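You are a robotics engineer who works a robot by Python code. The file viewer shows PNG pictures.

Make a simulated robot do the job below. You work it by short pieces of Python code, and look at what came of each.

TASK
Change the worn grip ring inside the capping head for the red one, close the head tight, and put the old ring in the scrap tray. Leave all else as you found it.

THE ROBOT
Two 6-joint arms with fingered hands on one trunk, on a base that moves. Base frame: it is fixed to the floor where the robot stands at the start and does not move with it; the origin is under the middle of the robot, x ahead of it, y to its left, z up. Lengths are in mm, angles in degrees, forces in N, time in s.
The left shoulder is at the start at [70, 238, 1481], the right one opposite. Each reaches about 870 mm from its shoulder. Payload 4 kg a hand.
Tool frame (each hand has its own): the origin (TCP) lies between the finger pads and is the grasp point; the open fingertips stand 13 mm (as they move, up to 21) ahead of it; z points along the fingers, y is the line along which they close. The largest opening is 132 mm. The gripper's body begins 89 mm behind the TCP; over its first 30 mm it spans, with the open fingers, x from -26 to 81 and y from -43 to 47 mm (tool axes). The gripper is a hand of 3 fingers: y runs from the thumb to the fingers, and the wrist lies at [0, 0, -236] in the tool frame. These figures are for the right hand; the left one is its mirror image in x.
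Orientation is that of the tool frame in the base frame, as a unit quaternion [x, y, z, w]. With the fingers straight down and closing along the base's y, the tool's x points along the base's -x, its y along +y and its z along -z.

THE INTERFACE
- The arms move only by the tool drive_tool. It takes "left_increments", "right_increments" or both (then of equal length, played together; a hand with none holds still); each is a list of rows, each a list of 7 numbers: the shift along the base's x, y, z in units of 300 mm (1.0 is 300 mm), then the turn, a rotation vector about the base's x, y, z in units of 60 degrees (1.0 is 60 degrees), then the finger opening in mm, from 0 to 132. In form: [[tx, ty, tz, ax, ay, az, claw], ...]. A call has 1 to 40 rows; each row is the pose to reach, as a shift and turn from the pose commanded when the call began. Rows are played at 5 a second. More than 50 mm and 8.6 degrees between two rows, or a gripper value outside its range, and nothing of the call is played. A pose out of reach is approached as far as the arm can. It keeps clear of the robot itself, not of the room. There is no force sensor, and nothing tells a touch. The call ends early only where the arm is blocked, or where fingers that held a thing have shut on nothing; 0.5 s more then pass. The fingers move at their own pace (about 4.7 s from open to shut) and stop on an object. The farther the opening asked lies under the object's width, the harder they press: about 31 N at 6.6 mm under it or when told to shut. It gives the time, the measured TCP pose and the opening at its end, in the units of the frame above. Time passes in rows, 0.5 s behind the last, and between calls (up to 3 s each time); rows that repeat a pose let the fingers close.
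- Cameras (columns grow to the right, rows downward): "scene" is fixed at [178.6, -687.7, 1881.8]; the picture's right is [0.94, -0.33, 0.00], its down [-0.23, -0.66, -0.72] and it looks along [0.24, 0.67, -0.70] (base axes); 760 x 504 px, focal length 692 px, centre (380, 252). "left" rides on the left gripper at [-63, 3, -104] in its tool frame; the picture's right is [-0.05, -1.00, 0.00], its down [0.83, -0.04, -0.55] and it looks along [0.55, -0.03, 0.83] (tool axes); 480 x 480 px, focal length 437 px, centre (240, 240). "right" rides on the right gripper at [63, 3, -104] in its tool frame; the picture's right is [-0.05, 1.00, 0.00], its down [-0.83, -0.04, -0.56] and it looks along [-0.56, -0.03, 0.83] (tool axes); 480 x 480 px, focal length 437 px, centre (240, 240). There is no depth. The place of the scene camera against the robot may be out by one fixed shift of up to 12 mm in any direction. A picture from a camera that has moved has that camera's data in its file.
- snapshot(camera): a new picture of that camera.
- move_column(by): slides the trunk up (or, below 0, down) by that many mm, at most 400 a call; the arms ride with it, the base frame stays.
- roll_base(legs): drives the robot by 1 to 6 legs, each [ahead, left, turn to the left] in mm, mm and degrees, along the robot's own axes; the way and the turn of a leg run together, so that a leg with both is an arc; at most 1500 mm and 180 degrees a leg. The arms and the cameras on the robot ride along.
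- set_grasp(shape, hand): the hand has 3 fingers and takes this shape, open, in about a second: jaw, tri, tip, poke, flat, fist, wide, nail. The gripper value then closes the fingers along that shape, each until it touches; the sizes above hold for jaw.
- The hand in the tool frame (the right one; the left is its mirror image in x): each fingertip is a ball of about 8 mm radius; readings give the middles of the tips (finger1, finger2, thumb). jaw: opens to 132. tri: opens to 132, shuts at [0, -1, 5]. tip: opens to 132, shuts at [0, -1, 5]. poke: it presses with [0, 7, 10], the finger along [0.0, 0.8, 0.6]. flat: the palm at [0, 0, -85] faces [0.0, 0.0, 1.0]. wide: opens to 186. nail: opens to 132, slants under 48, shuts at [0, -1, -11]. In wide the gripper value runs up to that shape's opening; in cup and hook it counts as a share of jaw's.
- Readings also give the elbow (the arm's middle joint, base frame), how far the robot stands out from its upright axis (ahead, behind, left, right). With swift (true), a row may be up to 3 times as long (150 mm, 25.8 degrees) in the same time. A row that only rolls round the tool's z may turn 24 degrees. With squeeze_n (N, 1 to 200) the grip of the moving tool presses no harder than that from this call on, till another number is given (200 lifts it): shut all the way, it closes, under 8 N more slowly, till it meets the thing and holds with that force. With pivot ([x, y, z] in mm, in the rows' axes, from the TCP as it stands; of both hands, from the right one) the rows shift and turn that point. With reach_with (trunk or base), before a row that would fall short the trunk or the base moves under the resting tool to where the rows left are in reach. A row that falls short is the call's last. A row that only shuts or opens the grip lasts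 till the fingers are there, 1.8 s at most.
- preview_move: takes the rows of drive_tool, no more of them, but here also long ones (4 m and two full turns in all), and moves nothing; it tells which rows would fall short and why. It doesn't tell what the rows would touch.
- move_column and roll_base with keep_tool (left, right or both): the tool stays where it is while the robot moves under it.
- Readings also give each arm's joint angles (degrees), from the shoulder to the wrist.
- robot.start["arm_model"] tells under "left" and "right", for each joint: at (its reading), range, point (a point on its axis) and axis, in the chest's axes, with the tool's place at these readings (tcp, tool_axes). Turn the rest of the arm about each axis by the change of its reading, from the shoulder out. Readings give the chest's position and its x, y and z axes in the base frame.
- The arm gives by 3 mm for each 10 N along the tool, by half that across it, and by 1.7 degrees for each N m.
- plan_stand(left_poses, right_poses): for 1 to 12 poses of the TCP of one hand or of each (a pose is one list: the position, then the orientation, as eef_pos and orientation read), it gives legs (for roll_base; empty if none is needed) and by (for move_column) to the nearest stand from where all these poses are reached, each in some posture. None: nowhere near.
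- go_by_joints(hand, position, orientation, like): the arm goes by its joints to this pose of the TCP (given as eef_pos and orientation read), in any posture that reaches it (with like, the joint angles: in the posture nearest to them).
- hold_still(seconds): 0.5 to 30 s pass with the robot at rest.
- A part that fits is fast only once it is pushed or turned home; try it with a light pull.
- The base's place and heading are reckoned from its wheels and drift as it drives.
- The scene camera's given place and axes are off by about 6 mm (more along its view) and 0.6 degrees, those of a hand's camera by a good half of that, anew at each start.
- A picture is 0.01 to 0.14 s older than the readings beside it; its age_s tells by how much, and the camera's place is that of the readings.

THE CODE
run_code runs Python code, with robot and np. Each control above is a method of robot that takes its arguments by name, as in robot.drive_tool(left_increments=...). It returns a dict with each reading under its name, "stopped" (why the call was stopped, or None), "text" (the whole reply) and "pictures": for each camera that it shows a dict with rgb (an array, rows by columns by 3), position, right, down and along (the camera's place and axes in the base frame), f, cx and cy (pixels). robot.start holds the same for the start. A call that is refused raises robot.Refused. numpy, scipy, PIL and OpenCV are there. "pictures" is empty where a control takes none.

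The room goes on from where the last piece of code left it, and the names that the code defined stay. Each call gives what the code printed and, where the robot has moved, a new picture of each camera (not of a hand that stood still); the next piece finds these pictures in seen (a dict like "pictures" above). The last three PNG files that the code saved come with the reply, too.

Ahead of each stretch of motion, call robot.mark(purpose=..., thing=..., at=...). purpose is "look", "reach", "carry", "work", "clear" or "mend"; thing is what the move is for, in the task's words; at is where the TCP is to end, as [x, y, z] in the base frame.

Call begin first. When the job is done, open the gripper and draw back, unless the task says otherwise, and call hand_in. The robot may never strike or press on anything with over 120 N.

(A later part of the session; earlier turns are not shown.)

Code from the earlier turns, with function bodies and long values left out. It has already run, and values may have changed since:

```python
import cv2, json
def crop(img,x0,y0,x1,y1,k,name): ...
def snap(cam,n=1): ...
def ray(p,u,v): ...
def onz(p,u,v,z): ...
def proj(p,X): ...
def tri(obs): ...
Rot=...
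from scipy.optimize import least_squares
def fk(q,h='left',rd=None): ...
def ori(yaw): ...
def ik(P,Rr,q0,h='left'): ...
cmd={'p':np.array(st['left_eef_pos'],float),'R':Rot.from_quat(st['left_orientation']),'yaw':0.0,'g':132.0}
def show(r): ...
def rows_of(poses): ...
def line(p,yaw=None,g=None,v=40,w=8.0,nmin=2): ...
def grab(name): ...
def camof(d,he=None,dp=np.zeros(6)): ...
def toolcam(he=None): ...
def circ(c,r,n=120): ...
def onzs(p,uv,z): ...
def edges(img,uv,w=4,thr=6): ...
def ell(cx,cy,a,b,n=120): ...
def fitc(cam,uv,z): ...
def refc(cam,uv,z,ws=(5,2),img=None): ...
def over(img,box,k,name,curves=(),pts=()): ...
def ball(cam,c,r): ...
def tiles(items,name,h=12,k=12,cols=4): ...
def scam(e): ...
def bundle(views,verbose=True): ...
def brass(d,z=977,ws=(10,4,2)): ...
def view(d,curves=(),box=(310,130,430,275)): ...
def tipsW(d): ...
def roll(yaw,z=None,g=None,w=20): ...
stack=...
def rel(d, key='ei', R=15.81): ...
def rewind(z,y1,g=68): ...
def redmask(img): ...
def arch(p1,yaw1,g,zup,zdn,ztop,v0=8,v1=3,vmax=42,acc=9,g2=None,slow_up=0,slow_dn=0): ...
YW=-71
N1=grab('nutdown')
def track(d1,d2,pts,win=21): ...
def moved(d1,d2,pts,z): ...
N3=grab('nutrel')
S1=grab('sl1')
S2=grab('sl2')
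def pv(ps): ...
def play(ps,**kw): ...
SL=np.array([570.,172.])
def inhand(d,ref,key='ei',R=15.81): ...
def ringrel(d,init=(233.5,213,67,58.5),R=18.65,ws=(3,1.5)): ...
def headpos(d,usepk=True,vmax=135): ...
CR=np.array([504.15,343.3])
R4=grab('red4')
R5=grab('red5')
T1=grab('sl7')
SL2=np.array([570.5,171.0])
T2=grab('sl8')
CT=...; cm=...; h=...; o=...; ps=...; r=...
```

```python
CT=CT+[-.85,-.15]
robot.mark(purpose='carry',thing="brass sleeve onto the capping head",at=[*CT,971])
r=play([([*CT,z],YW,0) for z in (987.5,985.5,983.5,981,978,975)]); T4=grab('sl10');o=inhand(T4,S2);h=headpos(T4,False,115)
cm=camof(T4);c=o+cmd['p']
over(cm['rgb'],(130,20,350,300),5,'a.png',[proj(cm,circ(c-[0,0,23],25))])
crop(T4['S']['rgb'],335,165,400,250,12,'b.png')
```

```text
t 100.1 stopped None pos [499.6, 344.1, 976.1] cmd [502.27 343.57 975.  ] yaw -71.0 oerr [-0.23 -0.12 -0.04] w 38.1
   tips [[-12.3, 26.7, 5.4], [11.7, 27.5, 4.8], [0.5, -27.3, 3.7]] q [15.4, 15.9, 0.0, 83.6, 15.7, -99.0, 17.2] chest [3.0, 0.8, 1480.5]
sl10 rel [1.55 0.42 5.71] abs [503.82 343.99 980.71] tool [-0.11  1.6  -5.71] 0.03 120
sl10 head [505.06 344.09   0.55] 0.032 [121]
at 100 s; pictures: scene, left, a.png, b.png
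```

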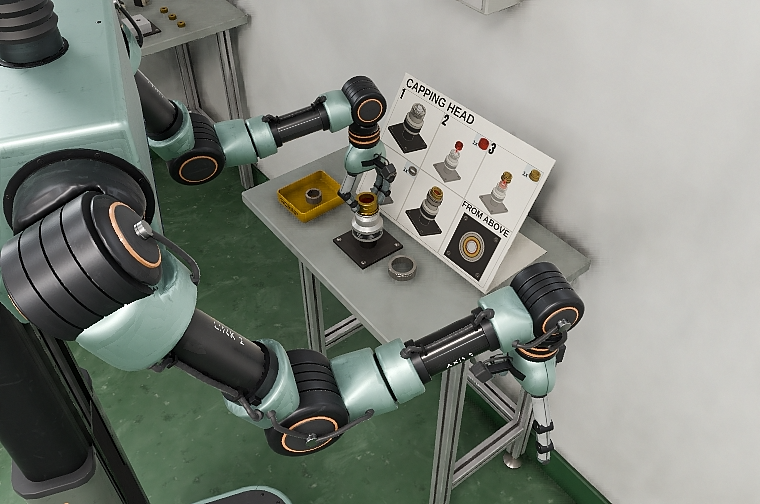

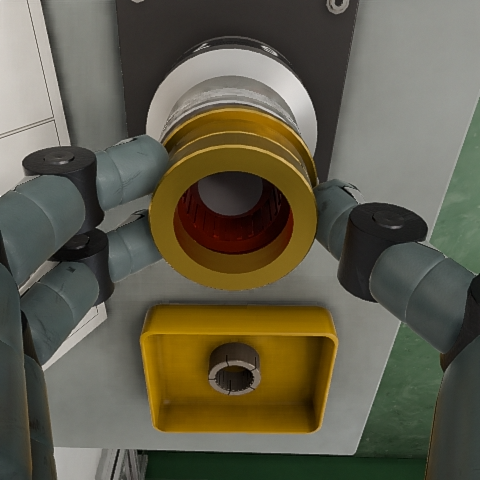

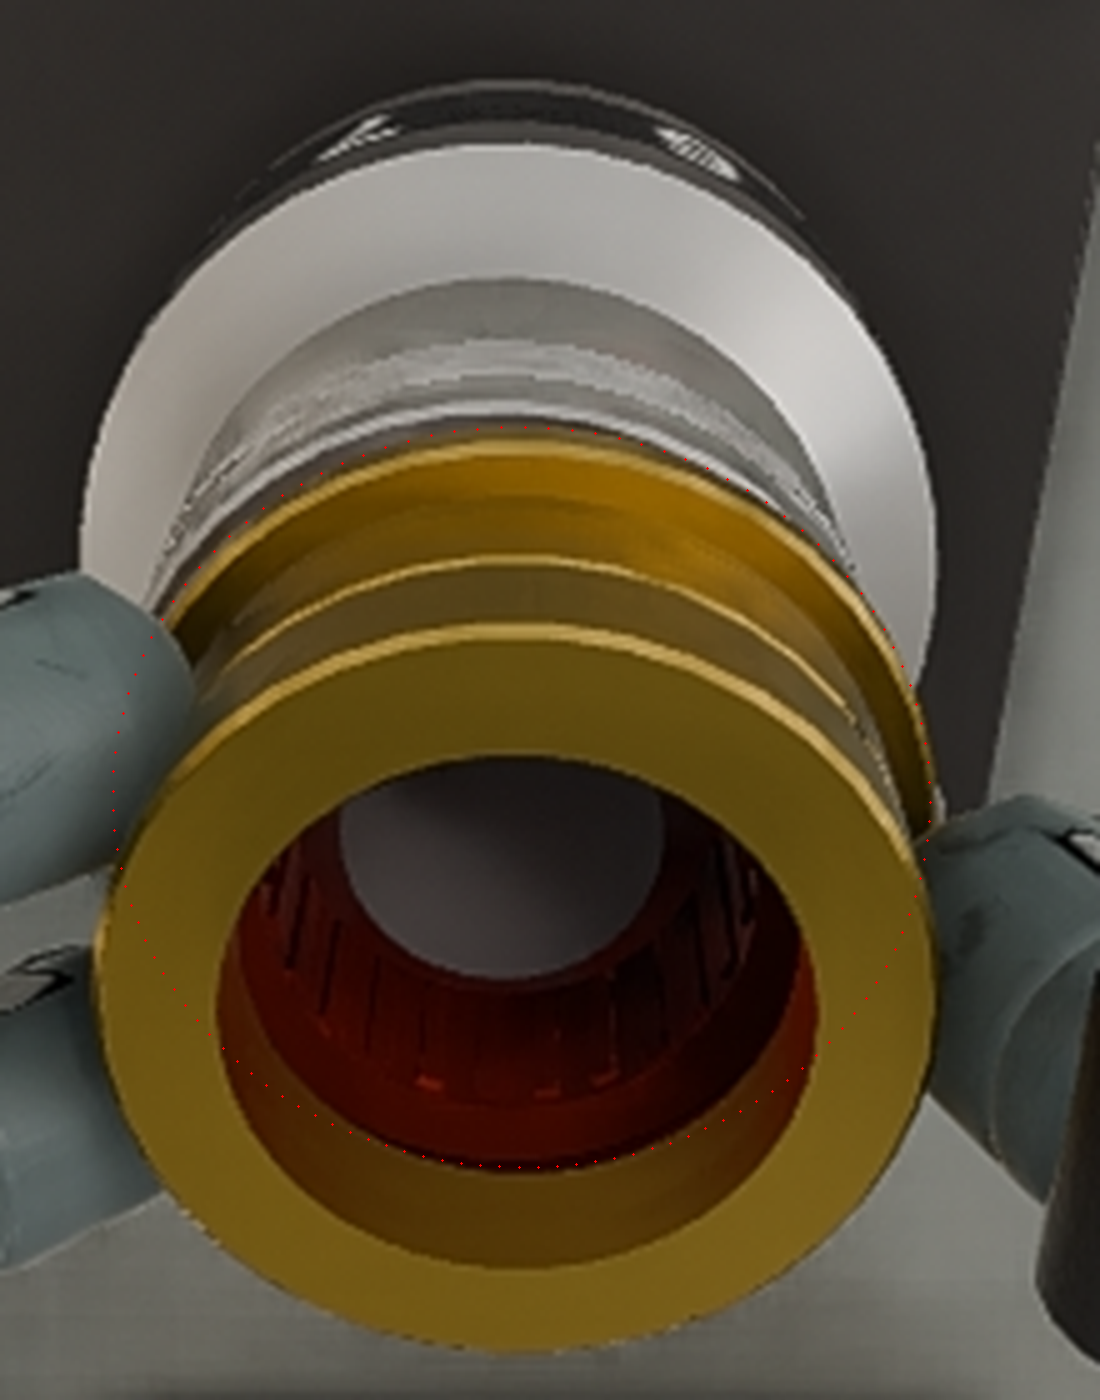

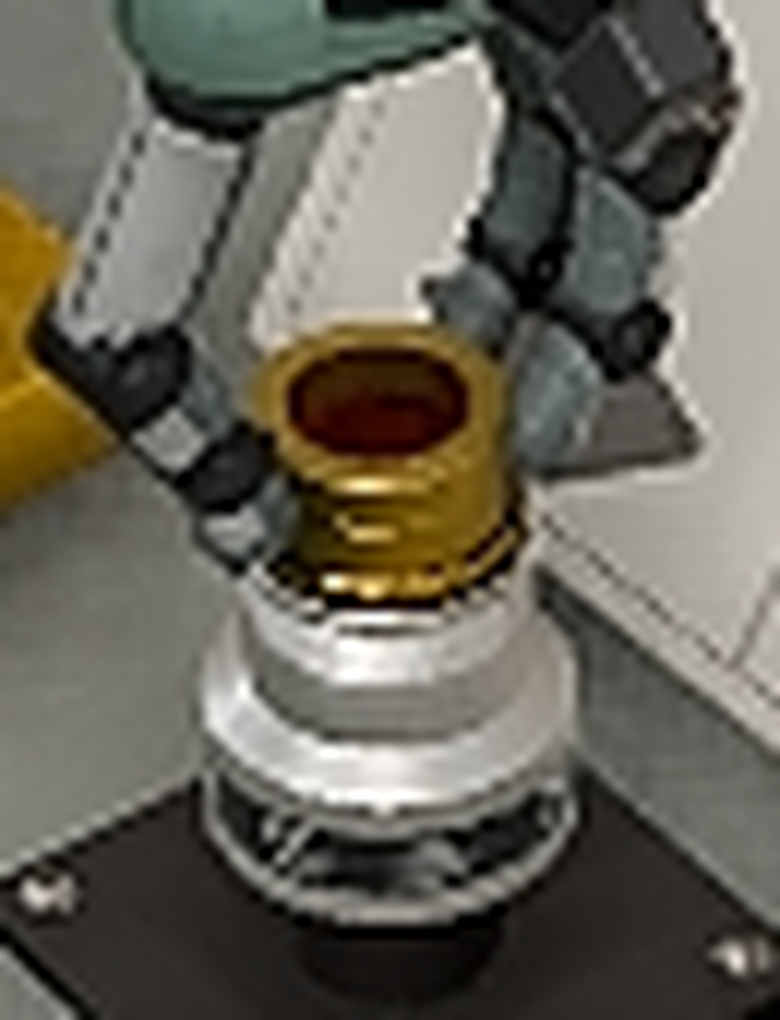

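```python
CT=CT+[.8,.15]
robot.mark(purpose='carry',thing="brass sleeve onto the capping head",at=[*CT,971])
r=play([([*CT,z],YW,0) for z in (974,972.3,970.7)]); T5=grab('sl11');o=inhand(T5,S2);h=headpos(T5,False,115)
print('offset',o+cmd['p']-h)
```

```text
t 101.0 stopped None pos [503.1, 343.2, 972.1] cmd [503.07 343.72 970.7 ] yaw -71.0 oerr [-0.23 -0.12 -0.04] w 38.1
   tips [[-12.3, 26.7, 5.4], [11.7, 27.5, 4.8], [0.5, -27.3, 3.7]] q [15.7, 15.7, 0.0, 82.6, 15.4, -98.3, 17.0] chest [2.9, 0.7, 1480.5]
sl11 rel [1.54 0.42 5.71] abs [504.61 344.14 976.41] tool [-0.11  1.59 -5.71] 0.03 120
sl11 head [504.24 344.15  -0.09] 0.032 [115]
offset [  0.37  -0.01 976.5 ]
at 101 s; pictures: scene, left
```

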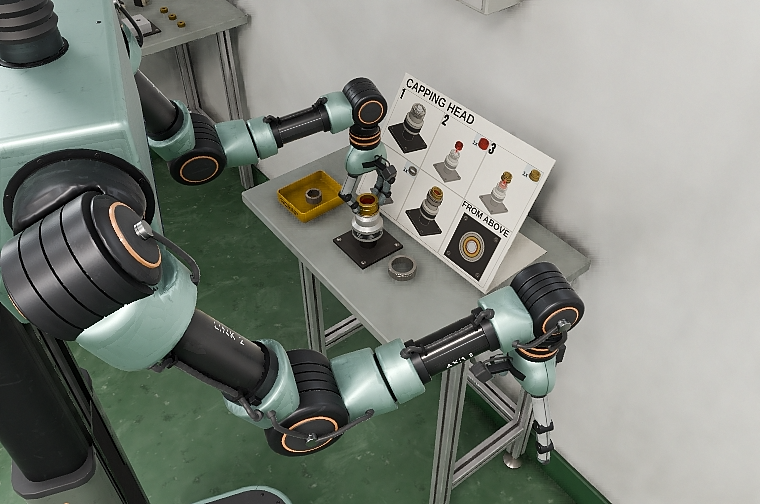

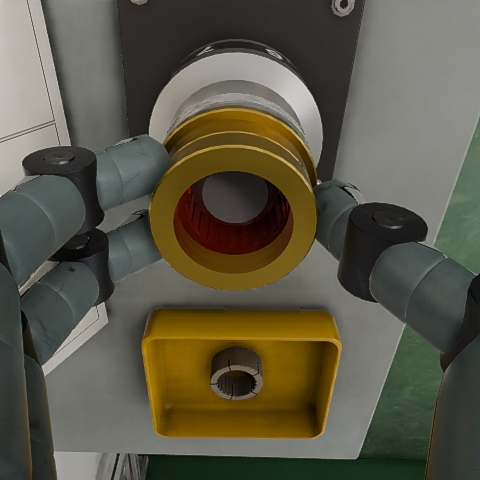

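```python
def nutrel(d,init=(239.5,220,86.5,74),ws=(6,3,1.5)):
    x_,m,d['ni']=refc(camof(d),ell(*init),d['cmd']['p'][2],ws=ws);o=rel(d,'ni',22.9)
    print(d['name'],'nut rel',o,'abs',o+d['cmd']['p'],'tool',ori(d['cmd']['yaw']).inv().apply(o),round(m,2),len(d['ni']));return o
nutrel(N1);on=nutrel(N3,(246,217,85.5,74))
robot.mark(purpose='clear',thing="capping head's brass sleeve",at=[*CT,970.7])
r=play([([*CT,970.7],YW,60)]); T6=grab('sl12');o=inhand(T6,S2);h=headpos(T6,False,115);SLOFF=o+cmd['p']-h;print('offset',SLOFF)
crop(T6['L']['rgb'],130,20,350,300,4,'c.png')
YN=-40
NP=(on+N3['cmd']['p'])[:2]-ori(YN).apply([0,.5,0])[:2]
ps=arch([*NP,866],YN,60,992,925,1014,v0=9,v1=5,slow_up=8,slow_dn=4,g2=74)
for p in ps: print(p)
robot.mark(purpose='reach',thing="capping head's nut",at=[*NP,866])
r=play(ps); U1=grab('nut3')
view(U1,box=(330,170,460,320))
```

```text
nutdown nut rel [-0.02  0.44  5.68] abs [548.98 245.44 873.68] tool [ 0.42  0.13 -5.68] 0.05 120
nutrel nut rel [-1.29 -0.39  4.53] abs [547.71 244.61 867.03] tool [ 0.05 -1.35 -4.53] 0.02 114
t 102.2 stopped None pos [503.1, 343.1, 971.9] cmd [503.07 343.72 970.7 ] yaw -71.0 oerr [-0.23 -0.12 -0.04] w 59.3
   tips [[-11.8, 38.7, 5.3], [12.0, 38.3, 5.3], [0.0, -38.9, 4.0]] q [15.7, 15.7, 0.0, 82.6, 15.4, -98.2, 17.0] chest [2.8, 0.7, 1480.5]
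sl12 rel [1.65 0.61 5.66] abs [504.72 344.34 976.36] tool [ 0.04  1.76 -5.66] 0.03 120
sl12 head [504.29 344.17   0.12] 0.033 [115]
offset [  0.43   0.17 976.23]
(array([503.07, 343.72, 977.01]), -71.0, 60)
(array([503.07, 343.72, 987.83]), -71.0, 60)
(array([ 505.55,  338.16, 1004.25]), -68.58479824472361, 74)
(array([ 515.46,  315.92, 1012.6 ]), -64.15166810431374, 74)
(array([ 529.13,  285.21, 1013.24]), -58.41054436411539, 74)
(array([541.67, 257.06, 992.45]), -51.875832924604474, 74)
(array([546.28, 246.71, 960.35]), -46.04405231935999, 74)
(array([547.35, 244.3 , 931.62]), -41.127879698857875, 74)
(array([547.38, 244.23, 908.13]), -40.0, 74)
(array([547.38, 244.23, 890.01]), -40.0, 74)
(array([547.38, 244.23, 877.27]), -40.0, 74)
(array([547.38, 244.23, 869.9 ]), -40.0, 74)
(array([547.38, 244.23, 866.  ]), -40.0, 74)
t 105.3 stopped None pos [545.5, 245.6, 865.3] cmd [547.38 244.23 866.  ] yaw -40.0 oerr [ 0.11 -0.04  0.01] w 72.8
   tips [[-11.5, 44.3, 4.9], [12.3, 44.5, 4.9], [-0.4, -45.6, 4.0]] q [27.0, 0.6, 0.0, 49.1, 0.5, -76.0, 49.6] chest [5.3, 0.8, 1479.8]
at 105 s; pictures: scene, left, c.png, a.png, b.png
```

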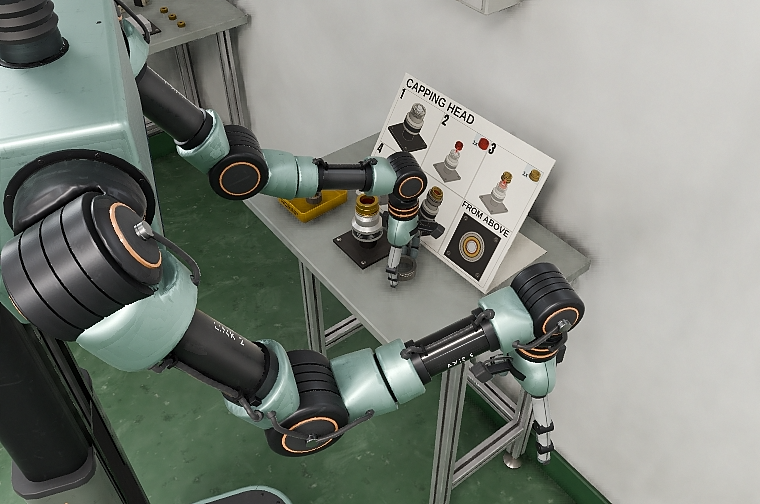

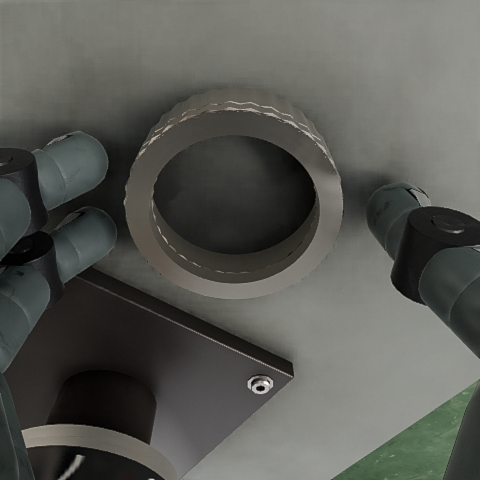

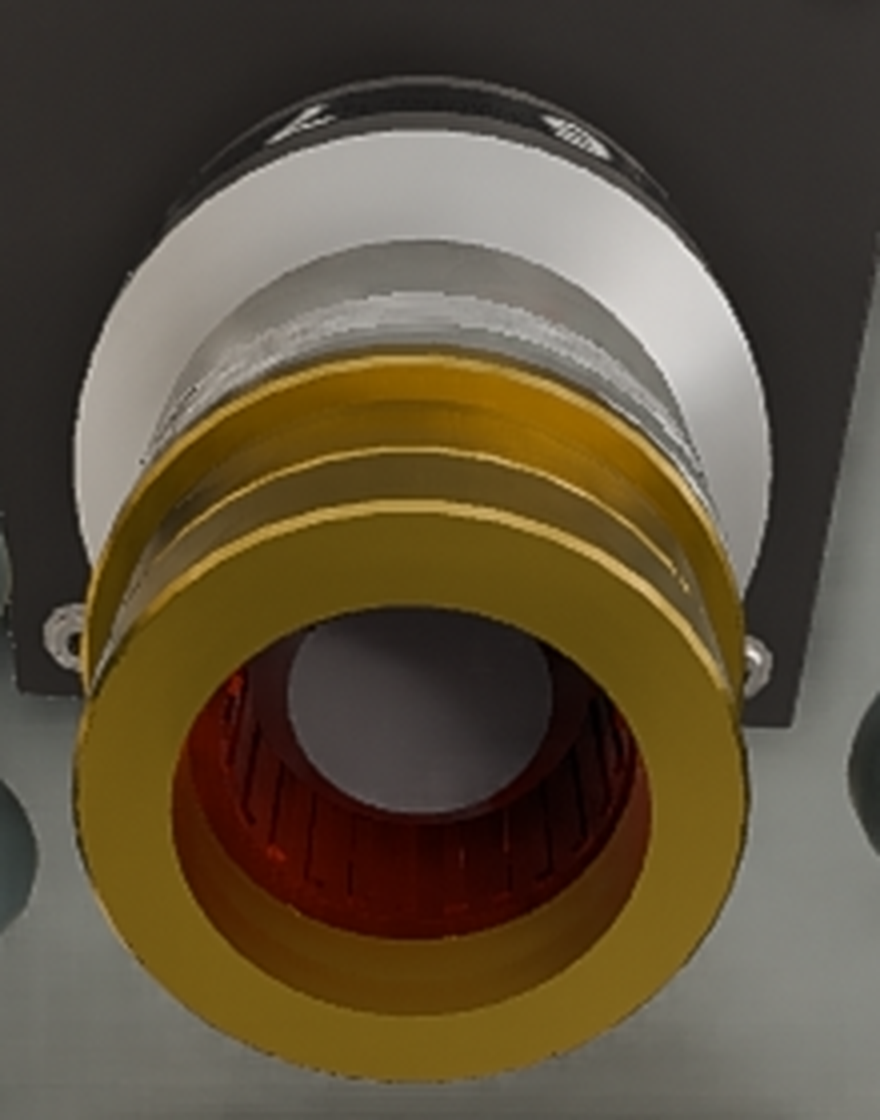

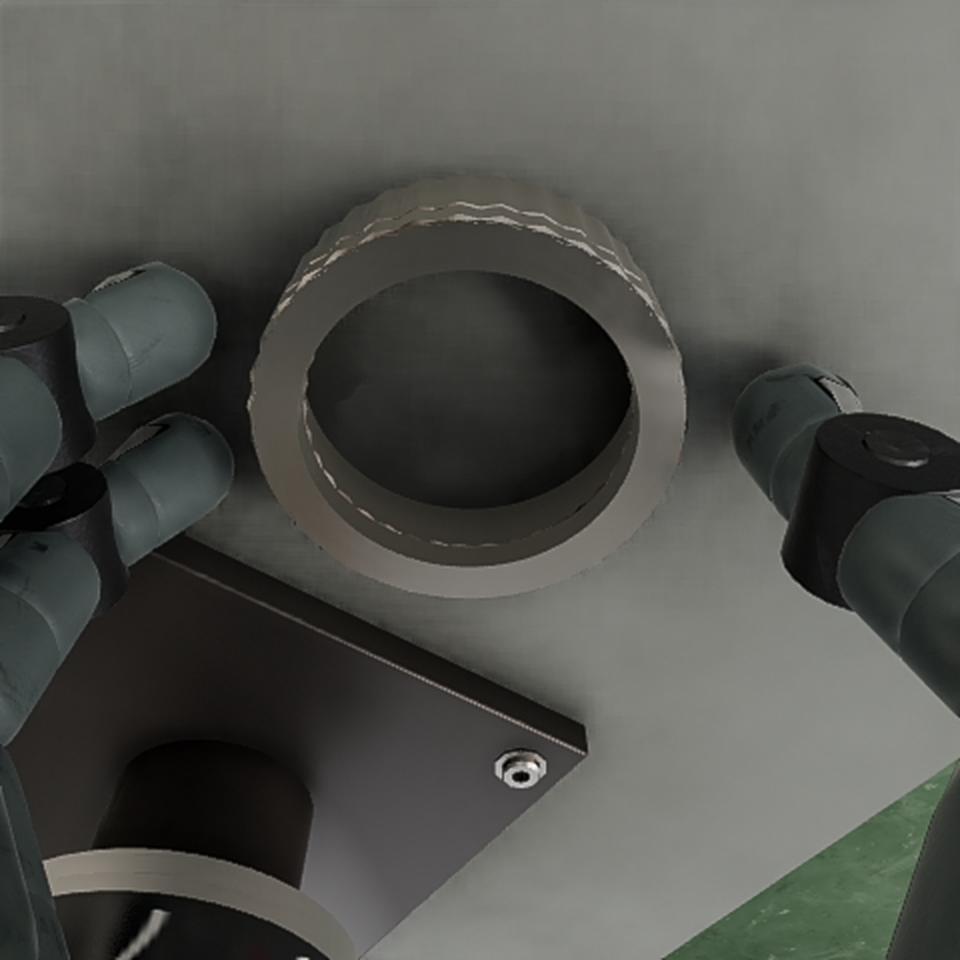

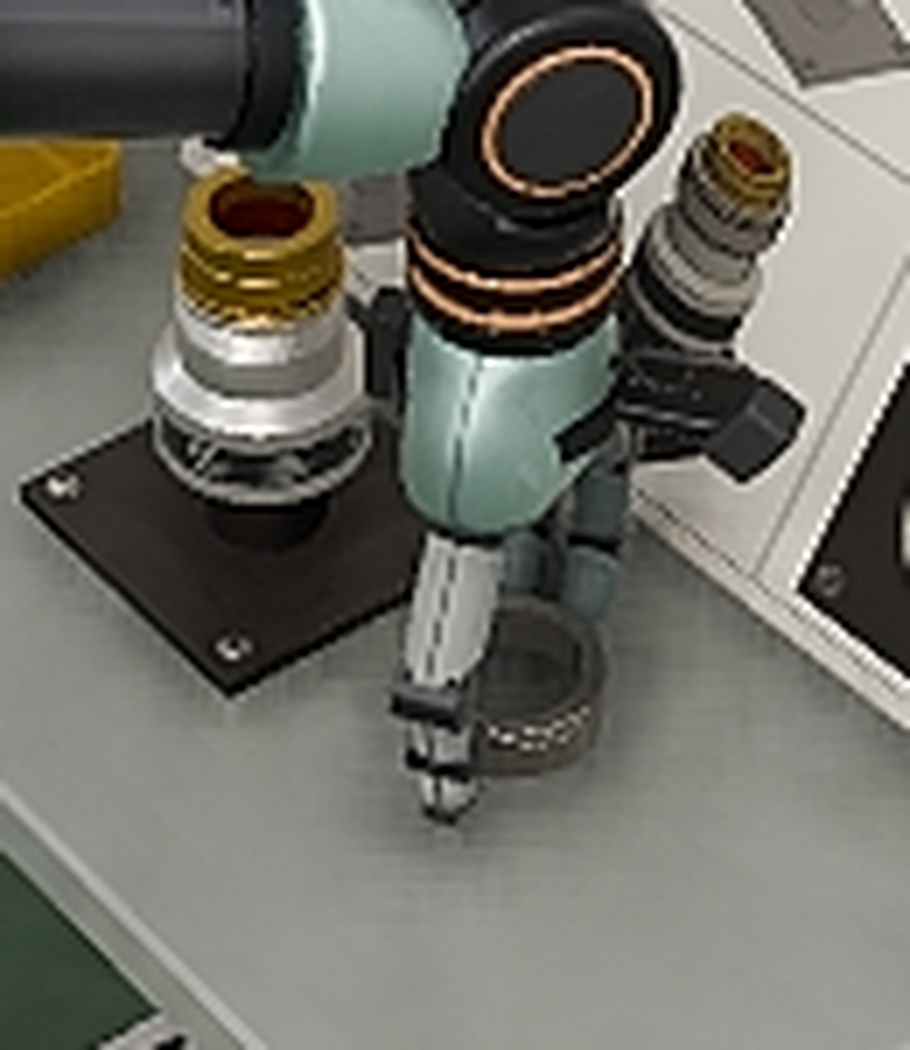

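```python
on=nutrel(U1,(235.5,209.5,84,74))
P=on+cmd['p']-ori(YN).apply([.1,.6,-3.3]);print(P)
robot.mark(purpose='reach',thing="capping head's nut",at=list(P))
r=play([(P,YN,68),(P,YN,0)],squeeze_n=200); U2=grab('nut4');on=nutrel(U2,(237,215,85.5,74),ws=(8,4,1.5))
ot=ori(YN).inv().apply(on)
if abs(r['left_gripper_width']-51)<2:
    YS=25
    CN=np.array([504.4,344.2])-ori(YS).apply(ot)[:2]
    ps=arch([*CN,983],YS,0,960,999,1022,v0=10,v1=5,slow_up=8,slow_dn=12)
    for p in ps: print(p)
    robot.mark(purpose='carry',thing="nut onto the capping head",at=[*CN,983])
    r=play(ps); U3=grab('nut5');on=nutrel(U3,(237,215,85.5,74),ws=(8,4,1.5));h=headpos(U3,False,100)
    view(U3,[U3['ni']],box=(330,150,460,300))
```

```text
nut3 nut rel [1.53 0.62 2.16] abs [548.91 244.85 868.16] tool [-0.77  1.46 -2.16] 0.03 117
[548.6  244.32 864.86]
t 106.9 stopped None pos [545.9, 244.2, 866.1] cmd [548.6  244.32 864.86] yaw -40.0 oerr [0.   0.   0.01] w 51.0
   tips [[-11.9, 34.2, 4.5], [12.3, 33.8, 5.0], [-0.8, -32.9, 2.2]] q [27.5, 0.7, 0.0, 48.2, 0.5, -75.5, 49.6] chest [5.2, 0.7, 1479.8]
nut4 nut rel [0.9  1.27 3.44] abs [549.5 245.6 868.3] tool [ 0.13  1.55 -3.44] 0.05 116
(array([548.6 , 244.32, 871.85]), -40.0, 0)
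(array([548.6 , 244.32, 885.26]), -40.0, 0)
(array([548.6 , 244.32, 907.15]), -40.0, 0)
(array([548.6 , 244.32, 934.94]), -40.0, 0)
(array([548.6 , 244.32, 957.96]), -40.0, 0)
(array([548.1 , 245.45, 977.35]), -32.857118414028, 0)
(array([545.92, 250.41, 995.94]), -24.889708015631413, 0)
(array([ 541.2 ,  261.11, 1011.25]), -16.922297617234804, 0)
(array([ 534.24,  276.9 , 1019.84]), -8.954887218838186, 0)
(array([ 526.48,  294.51, 1022.  ]), -0.9874768204413256, 0)
(array([ 518.66,  312.25, 1020.97]), 6.979933577955235, 0)
(array([ 511.04,  329.53, 1016.7 ]), 14.942478695381453, 0)
(array([ 506.  ,  340.98, 1007.09]), 21.538471683737164, 0)
(array([505.17, 342.85, 997.31]), 25.0, 0)
(array([505.17, 342.85, 992.  ]), 25.0, 0)
(array([505.17, 342.85, 987.14]), 25.0, 0)
(array([505.17, 342.85, 983.  ]), 25.0, 0)
t 110.9 stopped None pos [504.2, 342.8, 984.9] cmd [505.17 342.85 983.  ] yaw 25.0 oerr [ 0.34  0.07 -0.04] w 50.7
   tips [[-11.9, 34.2, 4.5], [12.3, 33.8, 5.0], [-0.8, -32.9, 2.2]] q [16.2, 15.6, 0.0, 84.1, 14.9, -100.4, 113.3] chest [5.1, 1.3, 1479.8]
nut5 nut rel [-0.71  1.39  3.42] abs [504.46 344.24 986.42] tool [ 0.06  1.56 -3.42] 0.04 118
nut5 head [505.06 344.42   0.63] 0.034 [112]
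at 111 s; pictures: scene, left, a.png, b.png
```

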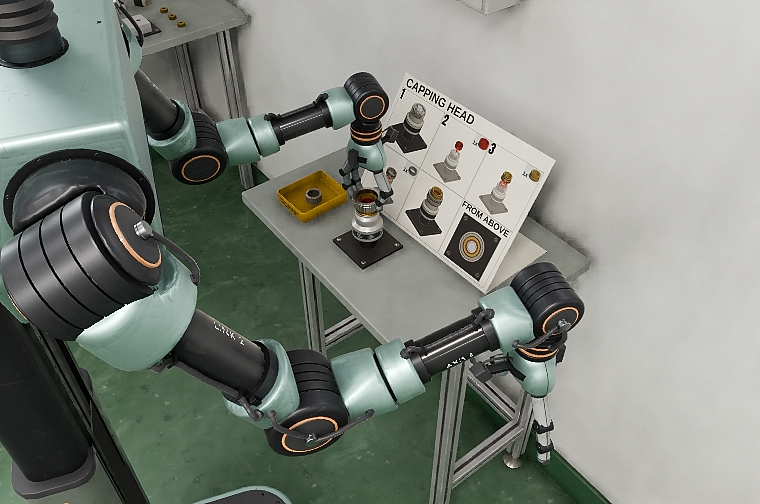

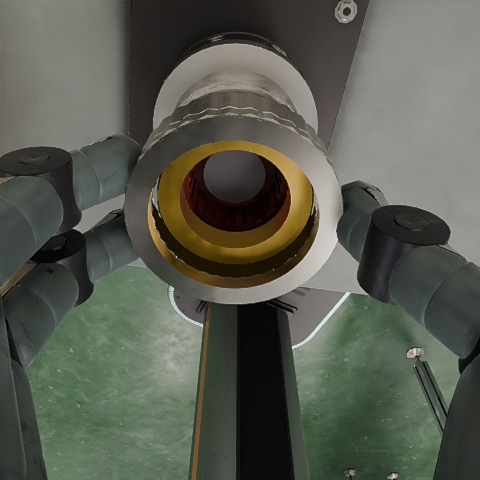

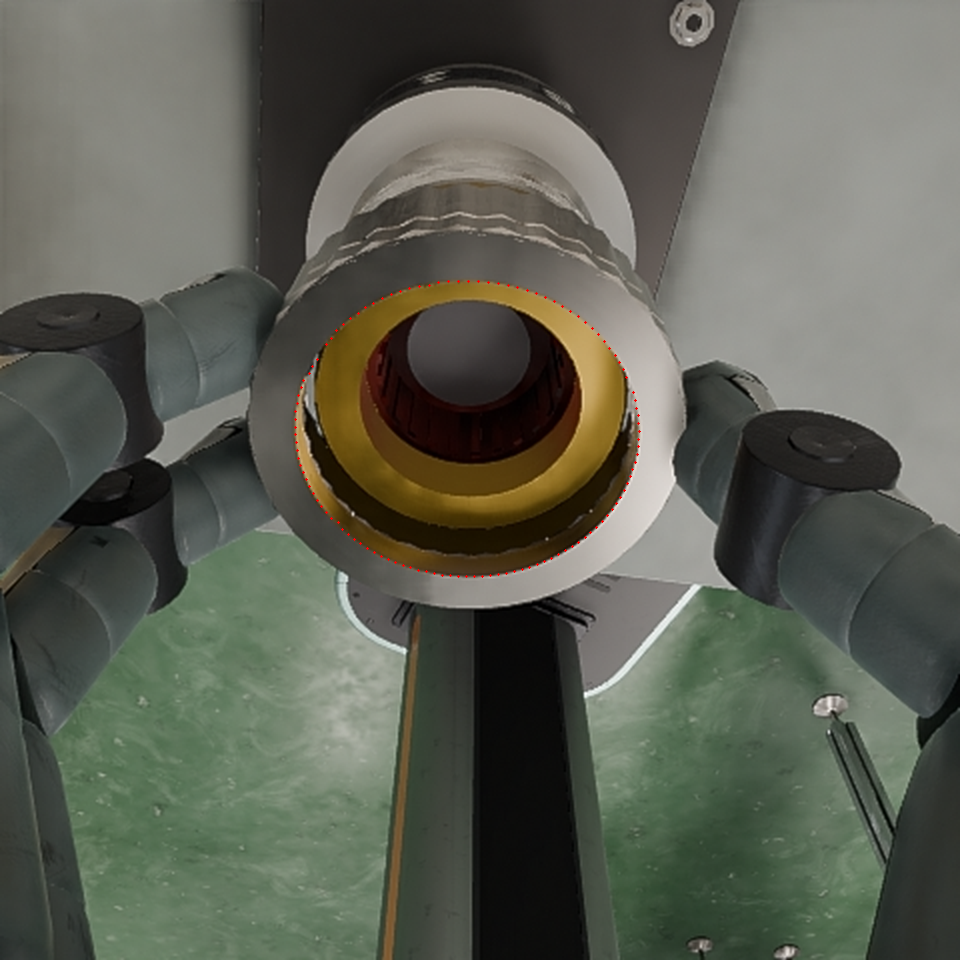

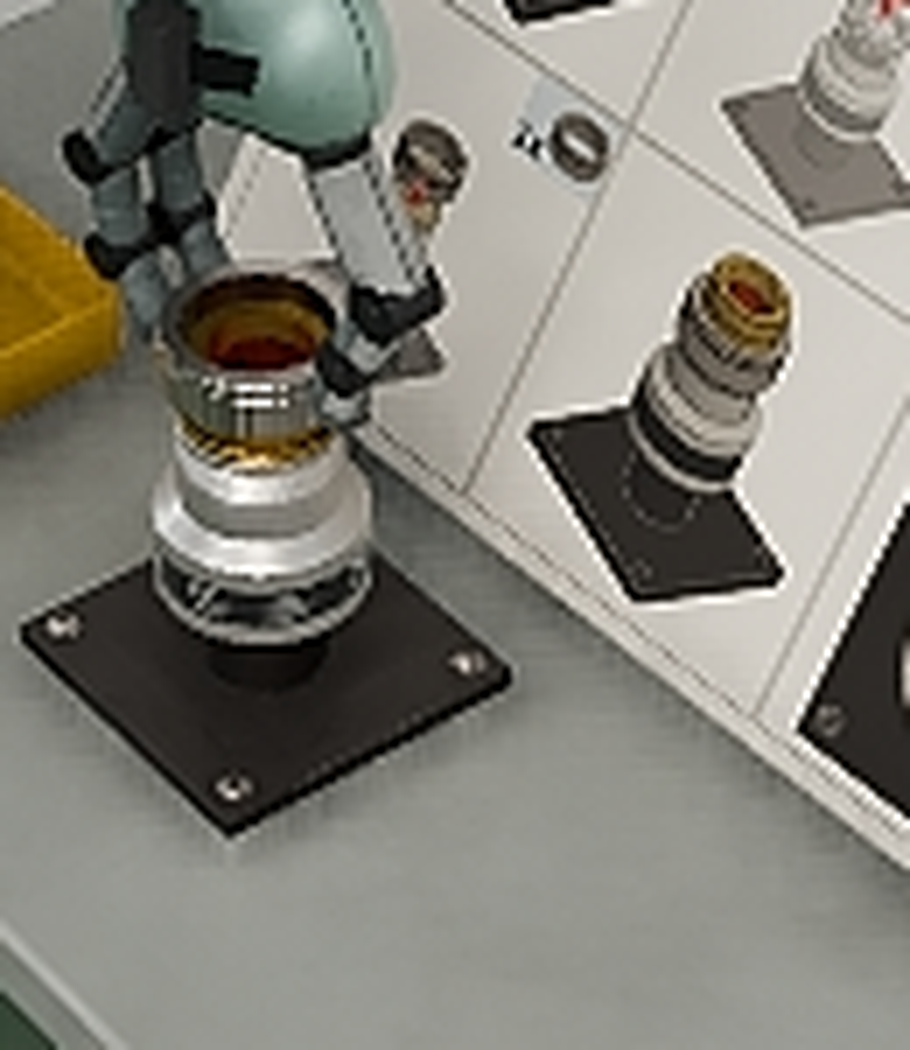

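```python
CN=CN+[.4,.2]
robot.mark(purpose='carry',thing="nut onto the capping head",at=[*CN,963.5])
r=play([([*CN,z],YS,0) for z in (981,978,975,972,969,966.5,964.7,963.5)]); U4=grab('nut6')
def brassrel(d,ws=(12,5,2)):
    cm=camof(d);best=None
    for dz in (0,2,4,-2):
        z=976.8+dz;x_,m,e=refc(cm,proj(cm,circ([504.5,344.3,z],15.8)),z,ws=ws)
        if best is None or len(e)-100*m>best[0]: best=(len(e)-100*m,e)
    d['ei']=best[1];o=rel(d);print(d['name'],'brass rel',o,'abs',o+d['cmd']['p'],len(best[1]));return o
brassrel(U4);headpos(U4,False,110)
view(U4,[U3['ni']],box=(330,150,460,300));stack([U3,U4],(120,80,360,180),4,'c.png')
```

```text
t 112.7 stopped None pos [504.5, 341.4, 972.5] cmd [505.57 343.05 963.5 ] yaw 25.0 oerr [-0.1  -0.61 -0.04] w 51.0
   tips [[-11.9, 34.2, 4.5], [12.3, 33.8, 5.0], [-0.8, -32.9, 2.2]] q [16.5, 15.4, 0.0, 81.5, 15.0, -97.7, 112.6] chest [0.4, -1.1, 1480.9]
nut6 brass rel [ 4.03  2.11 20.71] abs [509.6  345.16 984.21] 49
nut6 head [503.12 345.53  -8.01] 0.032 [108]
at 113 s; pictures: scene, left, a.png, b.png, c.png
```

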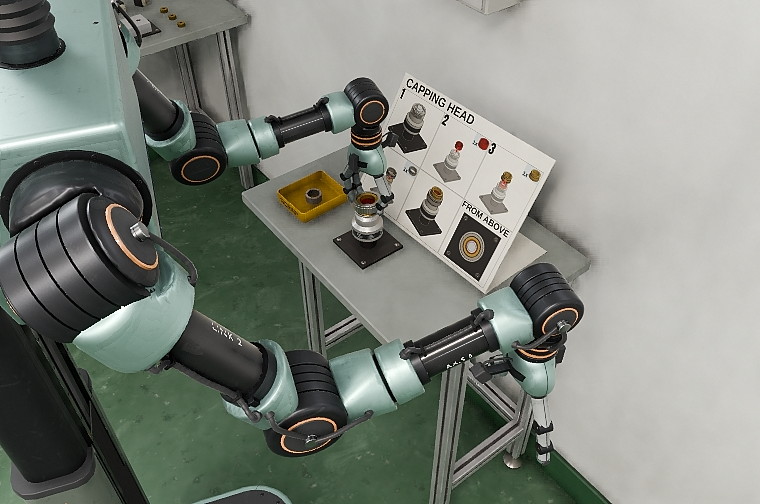

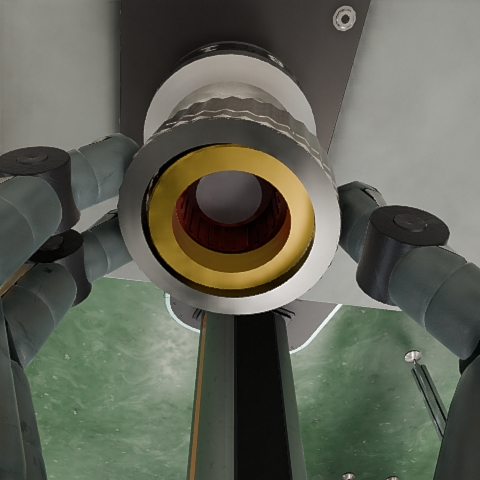

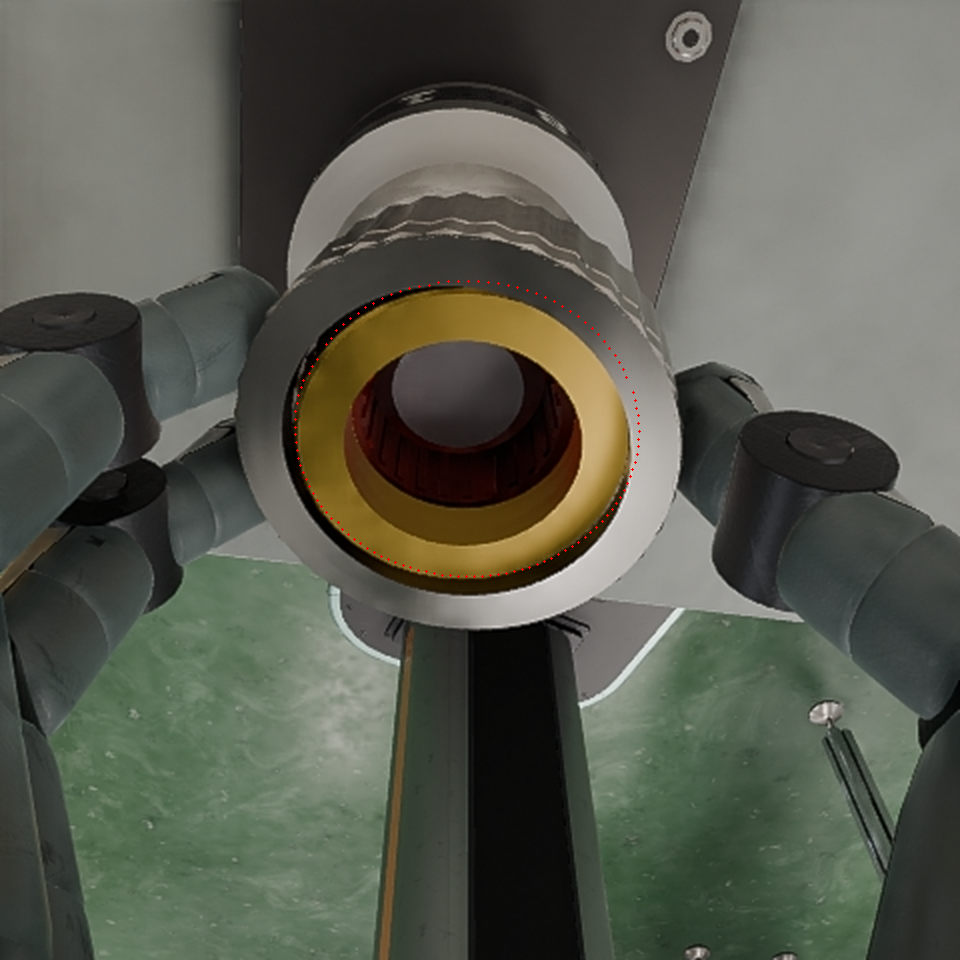

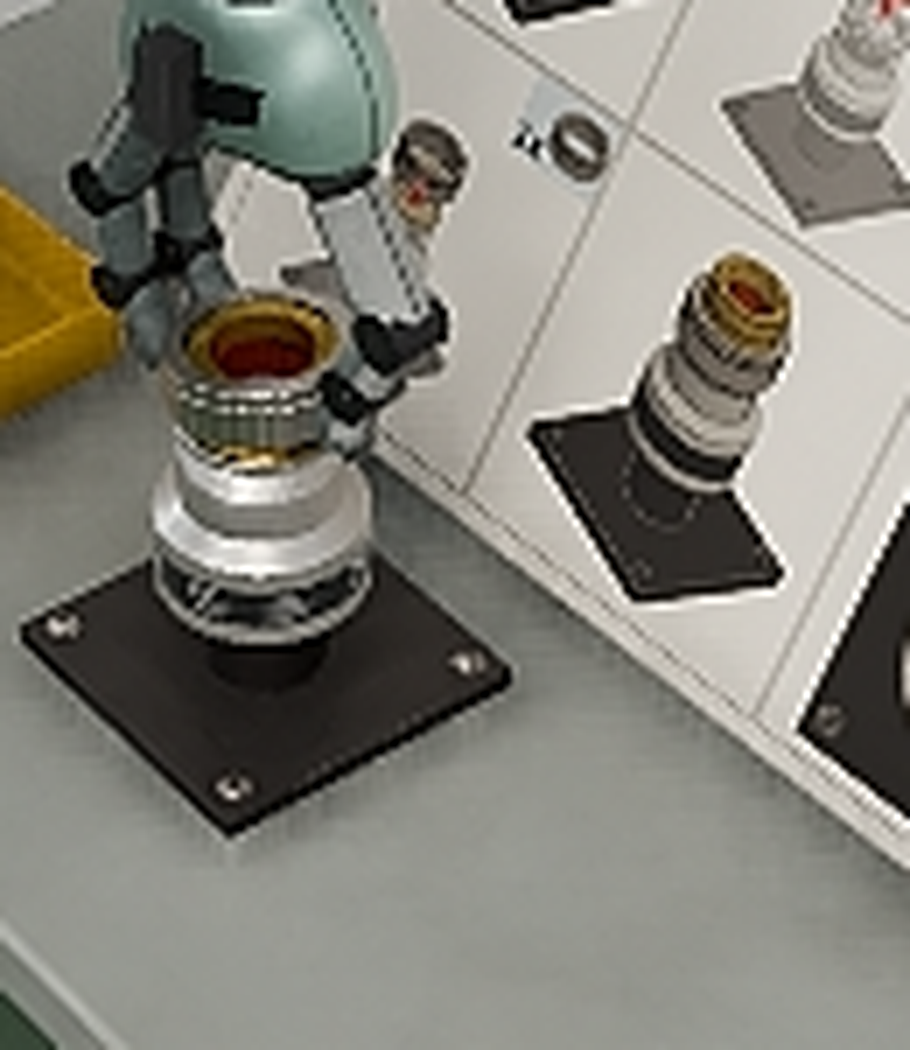

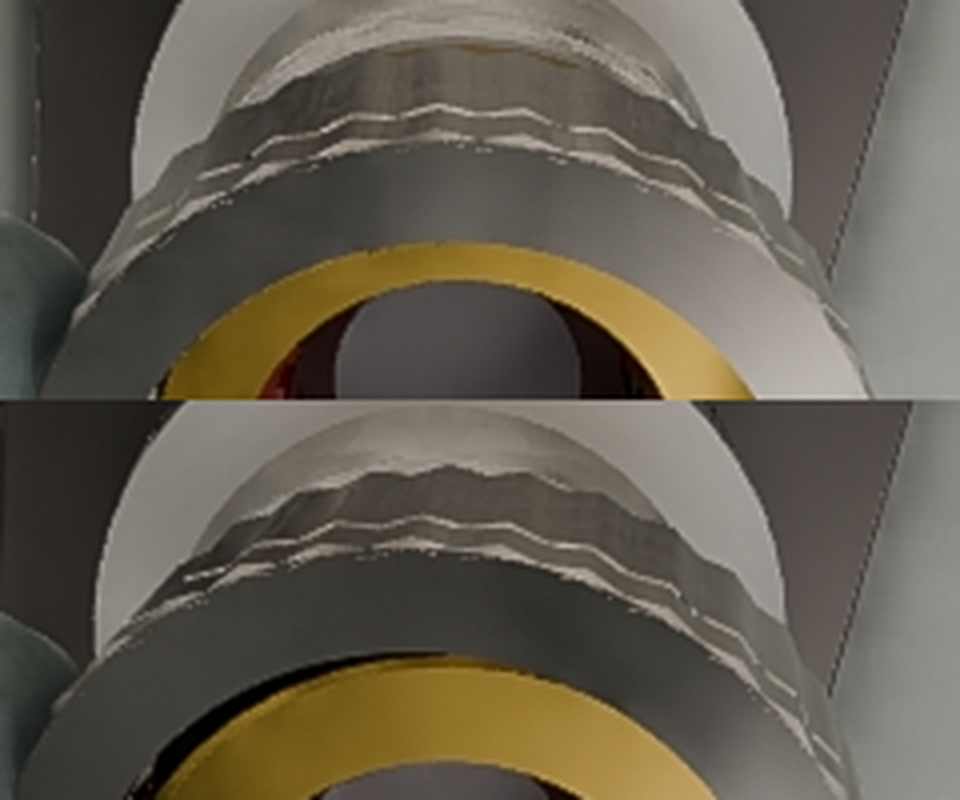

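```python
def fit_ell(img,init,ws=(5,3,1.5)):
    uv=ell(*init,200)
    for w in ws:
        e=edges(img,uv,w)
        for k in range(4):
            (cx,cy),(a_,b_),an=cv2.fitEllipse(np.float32(e));t=np.radians(an);M=np.array([[np.cos(t),-np.sin(t)],[np.sin(t),np.cos(t)]])
            q=(e-[cx,cy])@M/[a_/2,b_/2];res=np.abs(np.linalg.norm(q,axis=1)-1)*(a_+b_)/4
            e=e[res<max(.4,2.5*np.median(res))]
        uv=ell(0,0,a_/2,b_/2,200)@M.T+[cx,cy]
    return e
def circ3(cm,e,R,c0):
    dirs=cm['along']+np.outer((e[:,0]-240)/437,cm['right'])+np.outer((e[:,1]-240)/437,cm['down'])
    def f(p):
        n=np.array([p[3],p[4],1.]);s_=((p[:3]-cm['position'])@n)/(dirs@n)
        return np.linalg.norm(cm['position']+dirs*s_[:,None]-p[:3],axis=1)-R
    q=least_squares(f,[*c0,0,0],loss='cauchy',f_scale=.1)
    return q.x[:3],np.degrees(q.x[3:]),np.median(np.abs(q.fun)).round(3)
def circT(c,tilt,R,dz=0,n=150):
    nn=np.r_[np.radians(tilt),1];nn/=np.linalg.norm(nn);Rr=Rot.from_rotvec(np.cross([0,0,1],nn))
    return c+Rr.apply(circ([0,0,dz],R,n))
cm=camof(U4,dp=np.array([0,0,8,0,0,0.]))
en=fit_ell(cm['rgb'],(228.5,220,87.5,77));eb=fit_ell(cm['rgb'],(231.5,221.5,59.5,51.5))
cn,tn,m=circ3(cm,en,22.9,[504,344,978]);print('nut',cn,tn,m)
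cb,tb,m=circ3(cm,eb,15.81,[504,344,977]);print('brass',cb,tb,m)
for d,k,R_ in [(U3,'ni',22.9),(U2,'ni',22.9),(U1,'ni',22.9),(N1,'ni',22.9),(T6,'ei',15.81),(S1,'ei',15.81)]: print(d['name'],circ3(camof(d),d[k],R_,d['cmd']['p']+[0,0,4]))
over(cm['rgb'],(100,70,360,330),5,'a.png',[en,eb,proj(cm,circT(cn,tn,29.2,-18))])
cm3=camof(U3);c3,t3,m=circ3(cm3,U3['ni'],22.9,[504,344,986])
eb3=edges(cm3['rgb'],proj(cm3,circ([505.4,344.5,977],15.8)),4);eb3=eb3[eb3[:,1]>155];print(fitc(cm3,eb3,977)[:2])
over(cm3['rgb'],(100,70,360,330),5,'b.png',[eb3,proj(cm3,circT(c3,t3,29.2,-18)),proj(cm3,circT(c3,t3,22.9,-4.5)),proj(cm3,circ([505.4,344.5,977],22.3))])
crop(U4['S']['rgb'],335,165,400,250,12,'c.png')
```

```text
nut [503.68 345.51 977.37] [0.16 5.48] 0.028
brass [504.41 344.8  976.1 ] [ 0.8  -0.33] 0.027
nut5 (array([504.49, 344.31, 986.52]), array([-0.28,  0.31]), np.float64(0.028))
nut4 (array([549.57, 245.61, 868.39]), array([0.21, 0.41]), np.float64(0.023))
nut3 (array([548.94, 244.82, 868.25]), array([-0.18, -0.01]), np.float64(0.021))
nutdown (array([549.06, 245.36, 873.88]), array([0.17, 0.42]), np.float64(0.024))
sl12 (array([504.7 , 344.38, 976.26]), array([-0.01, -0.2 ]), np.float64(0.017))
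sl1 (array([504.58, 345.2 , 976.57]), array([-0.02, -0.21]), np.float64(0.017))
(array([505.39, 344.3 ,  15.78]), np.float64(0.02436993384744035))
at 113 s; pictures: a.png, b.png, c.png
```

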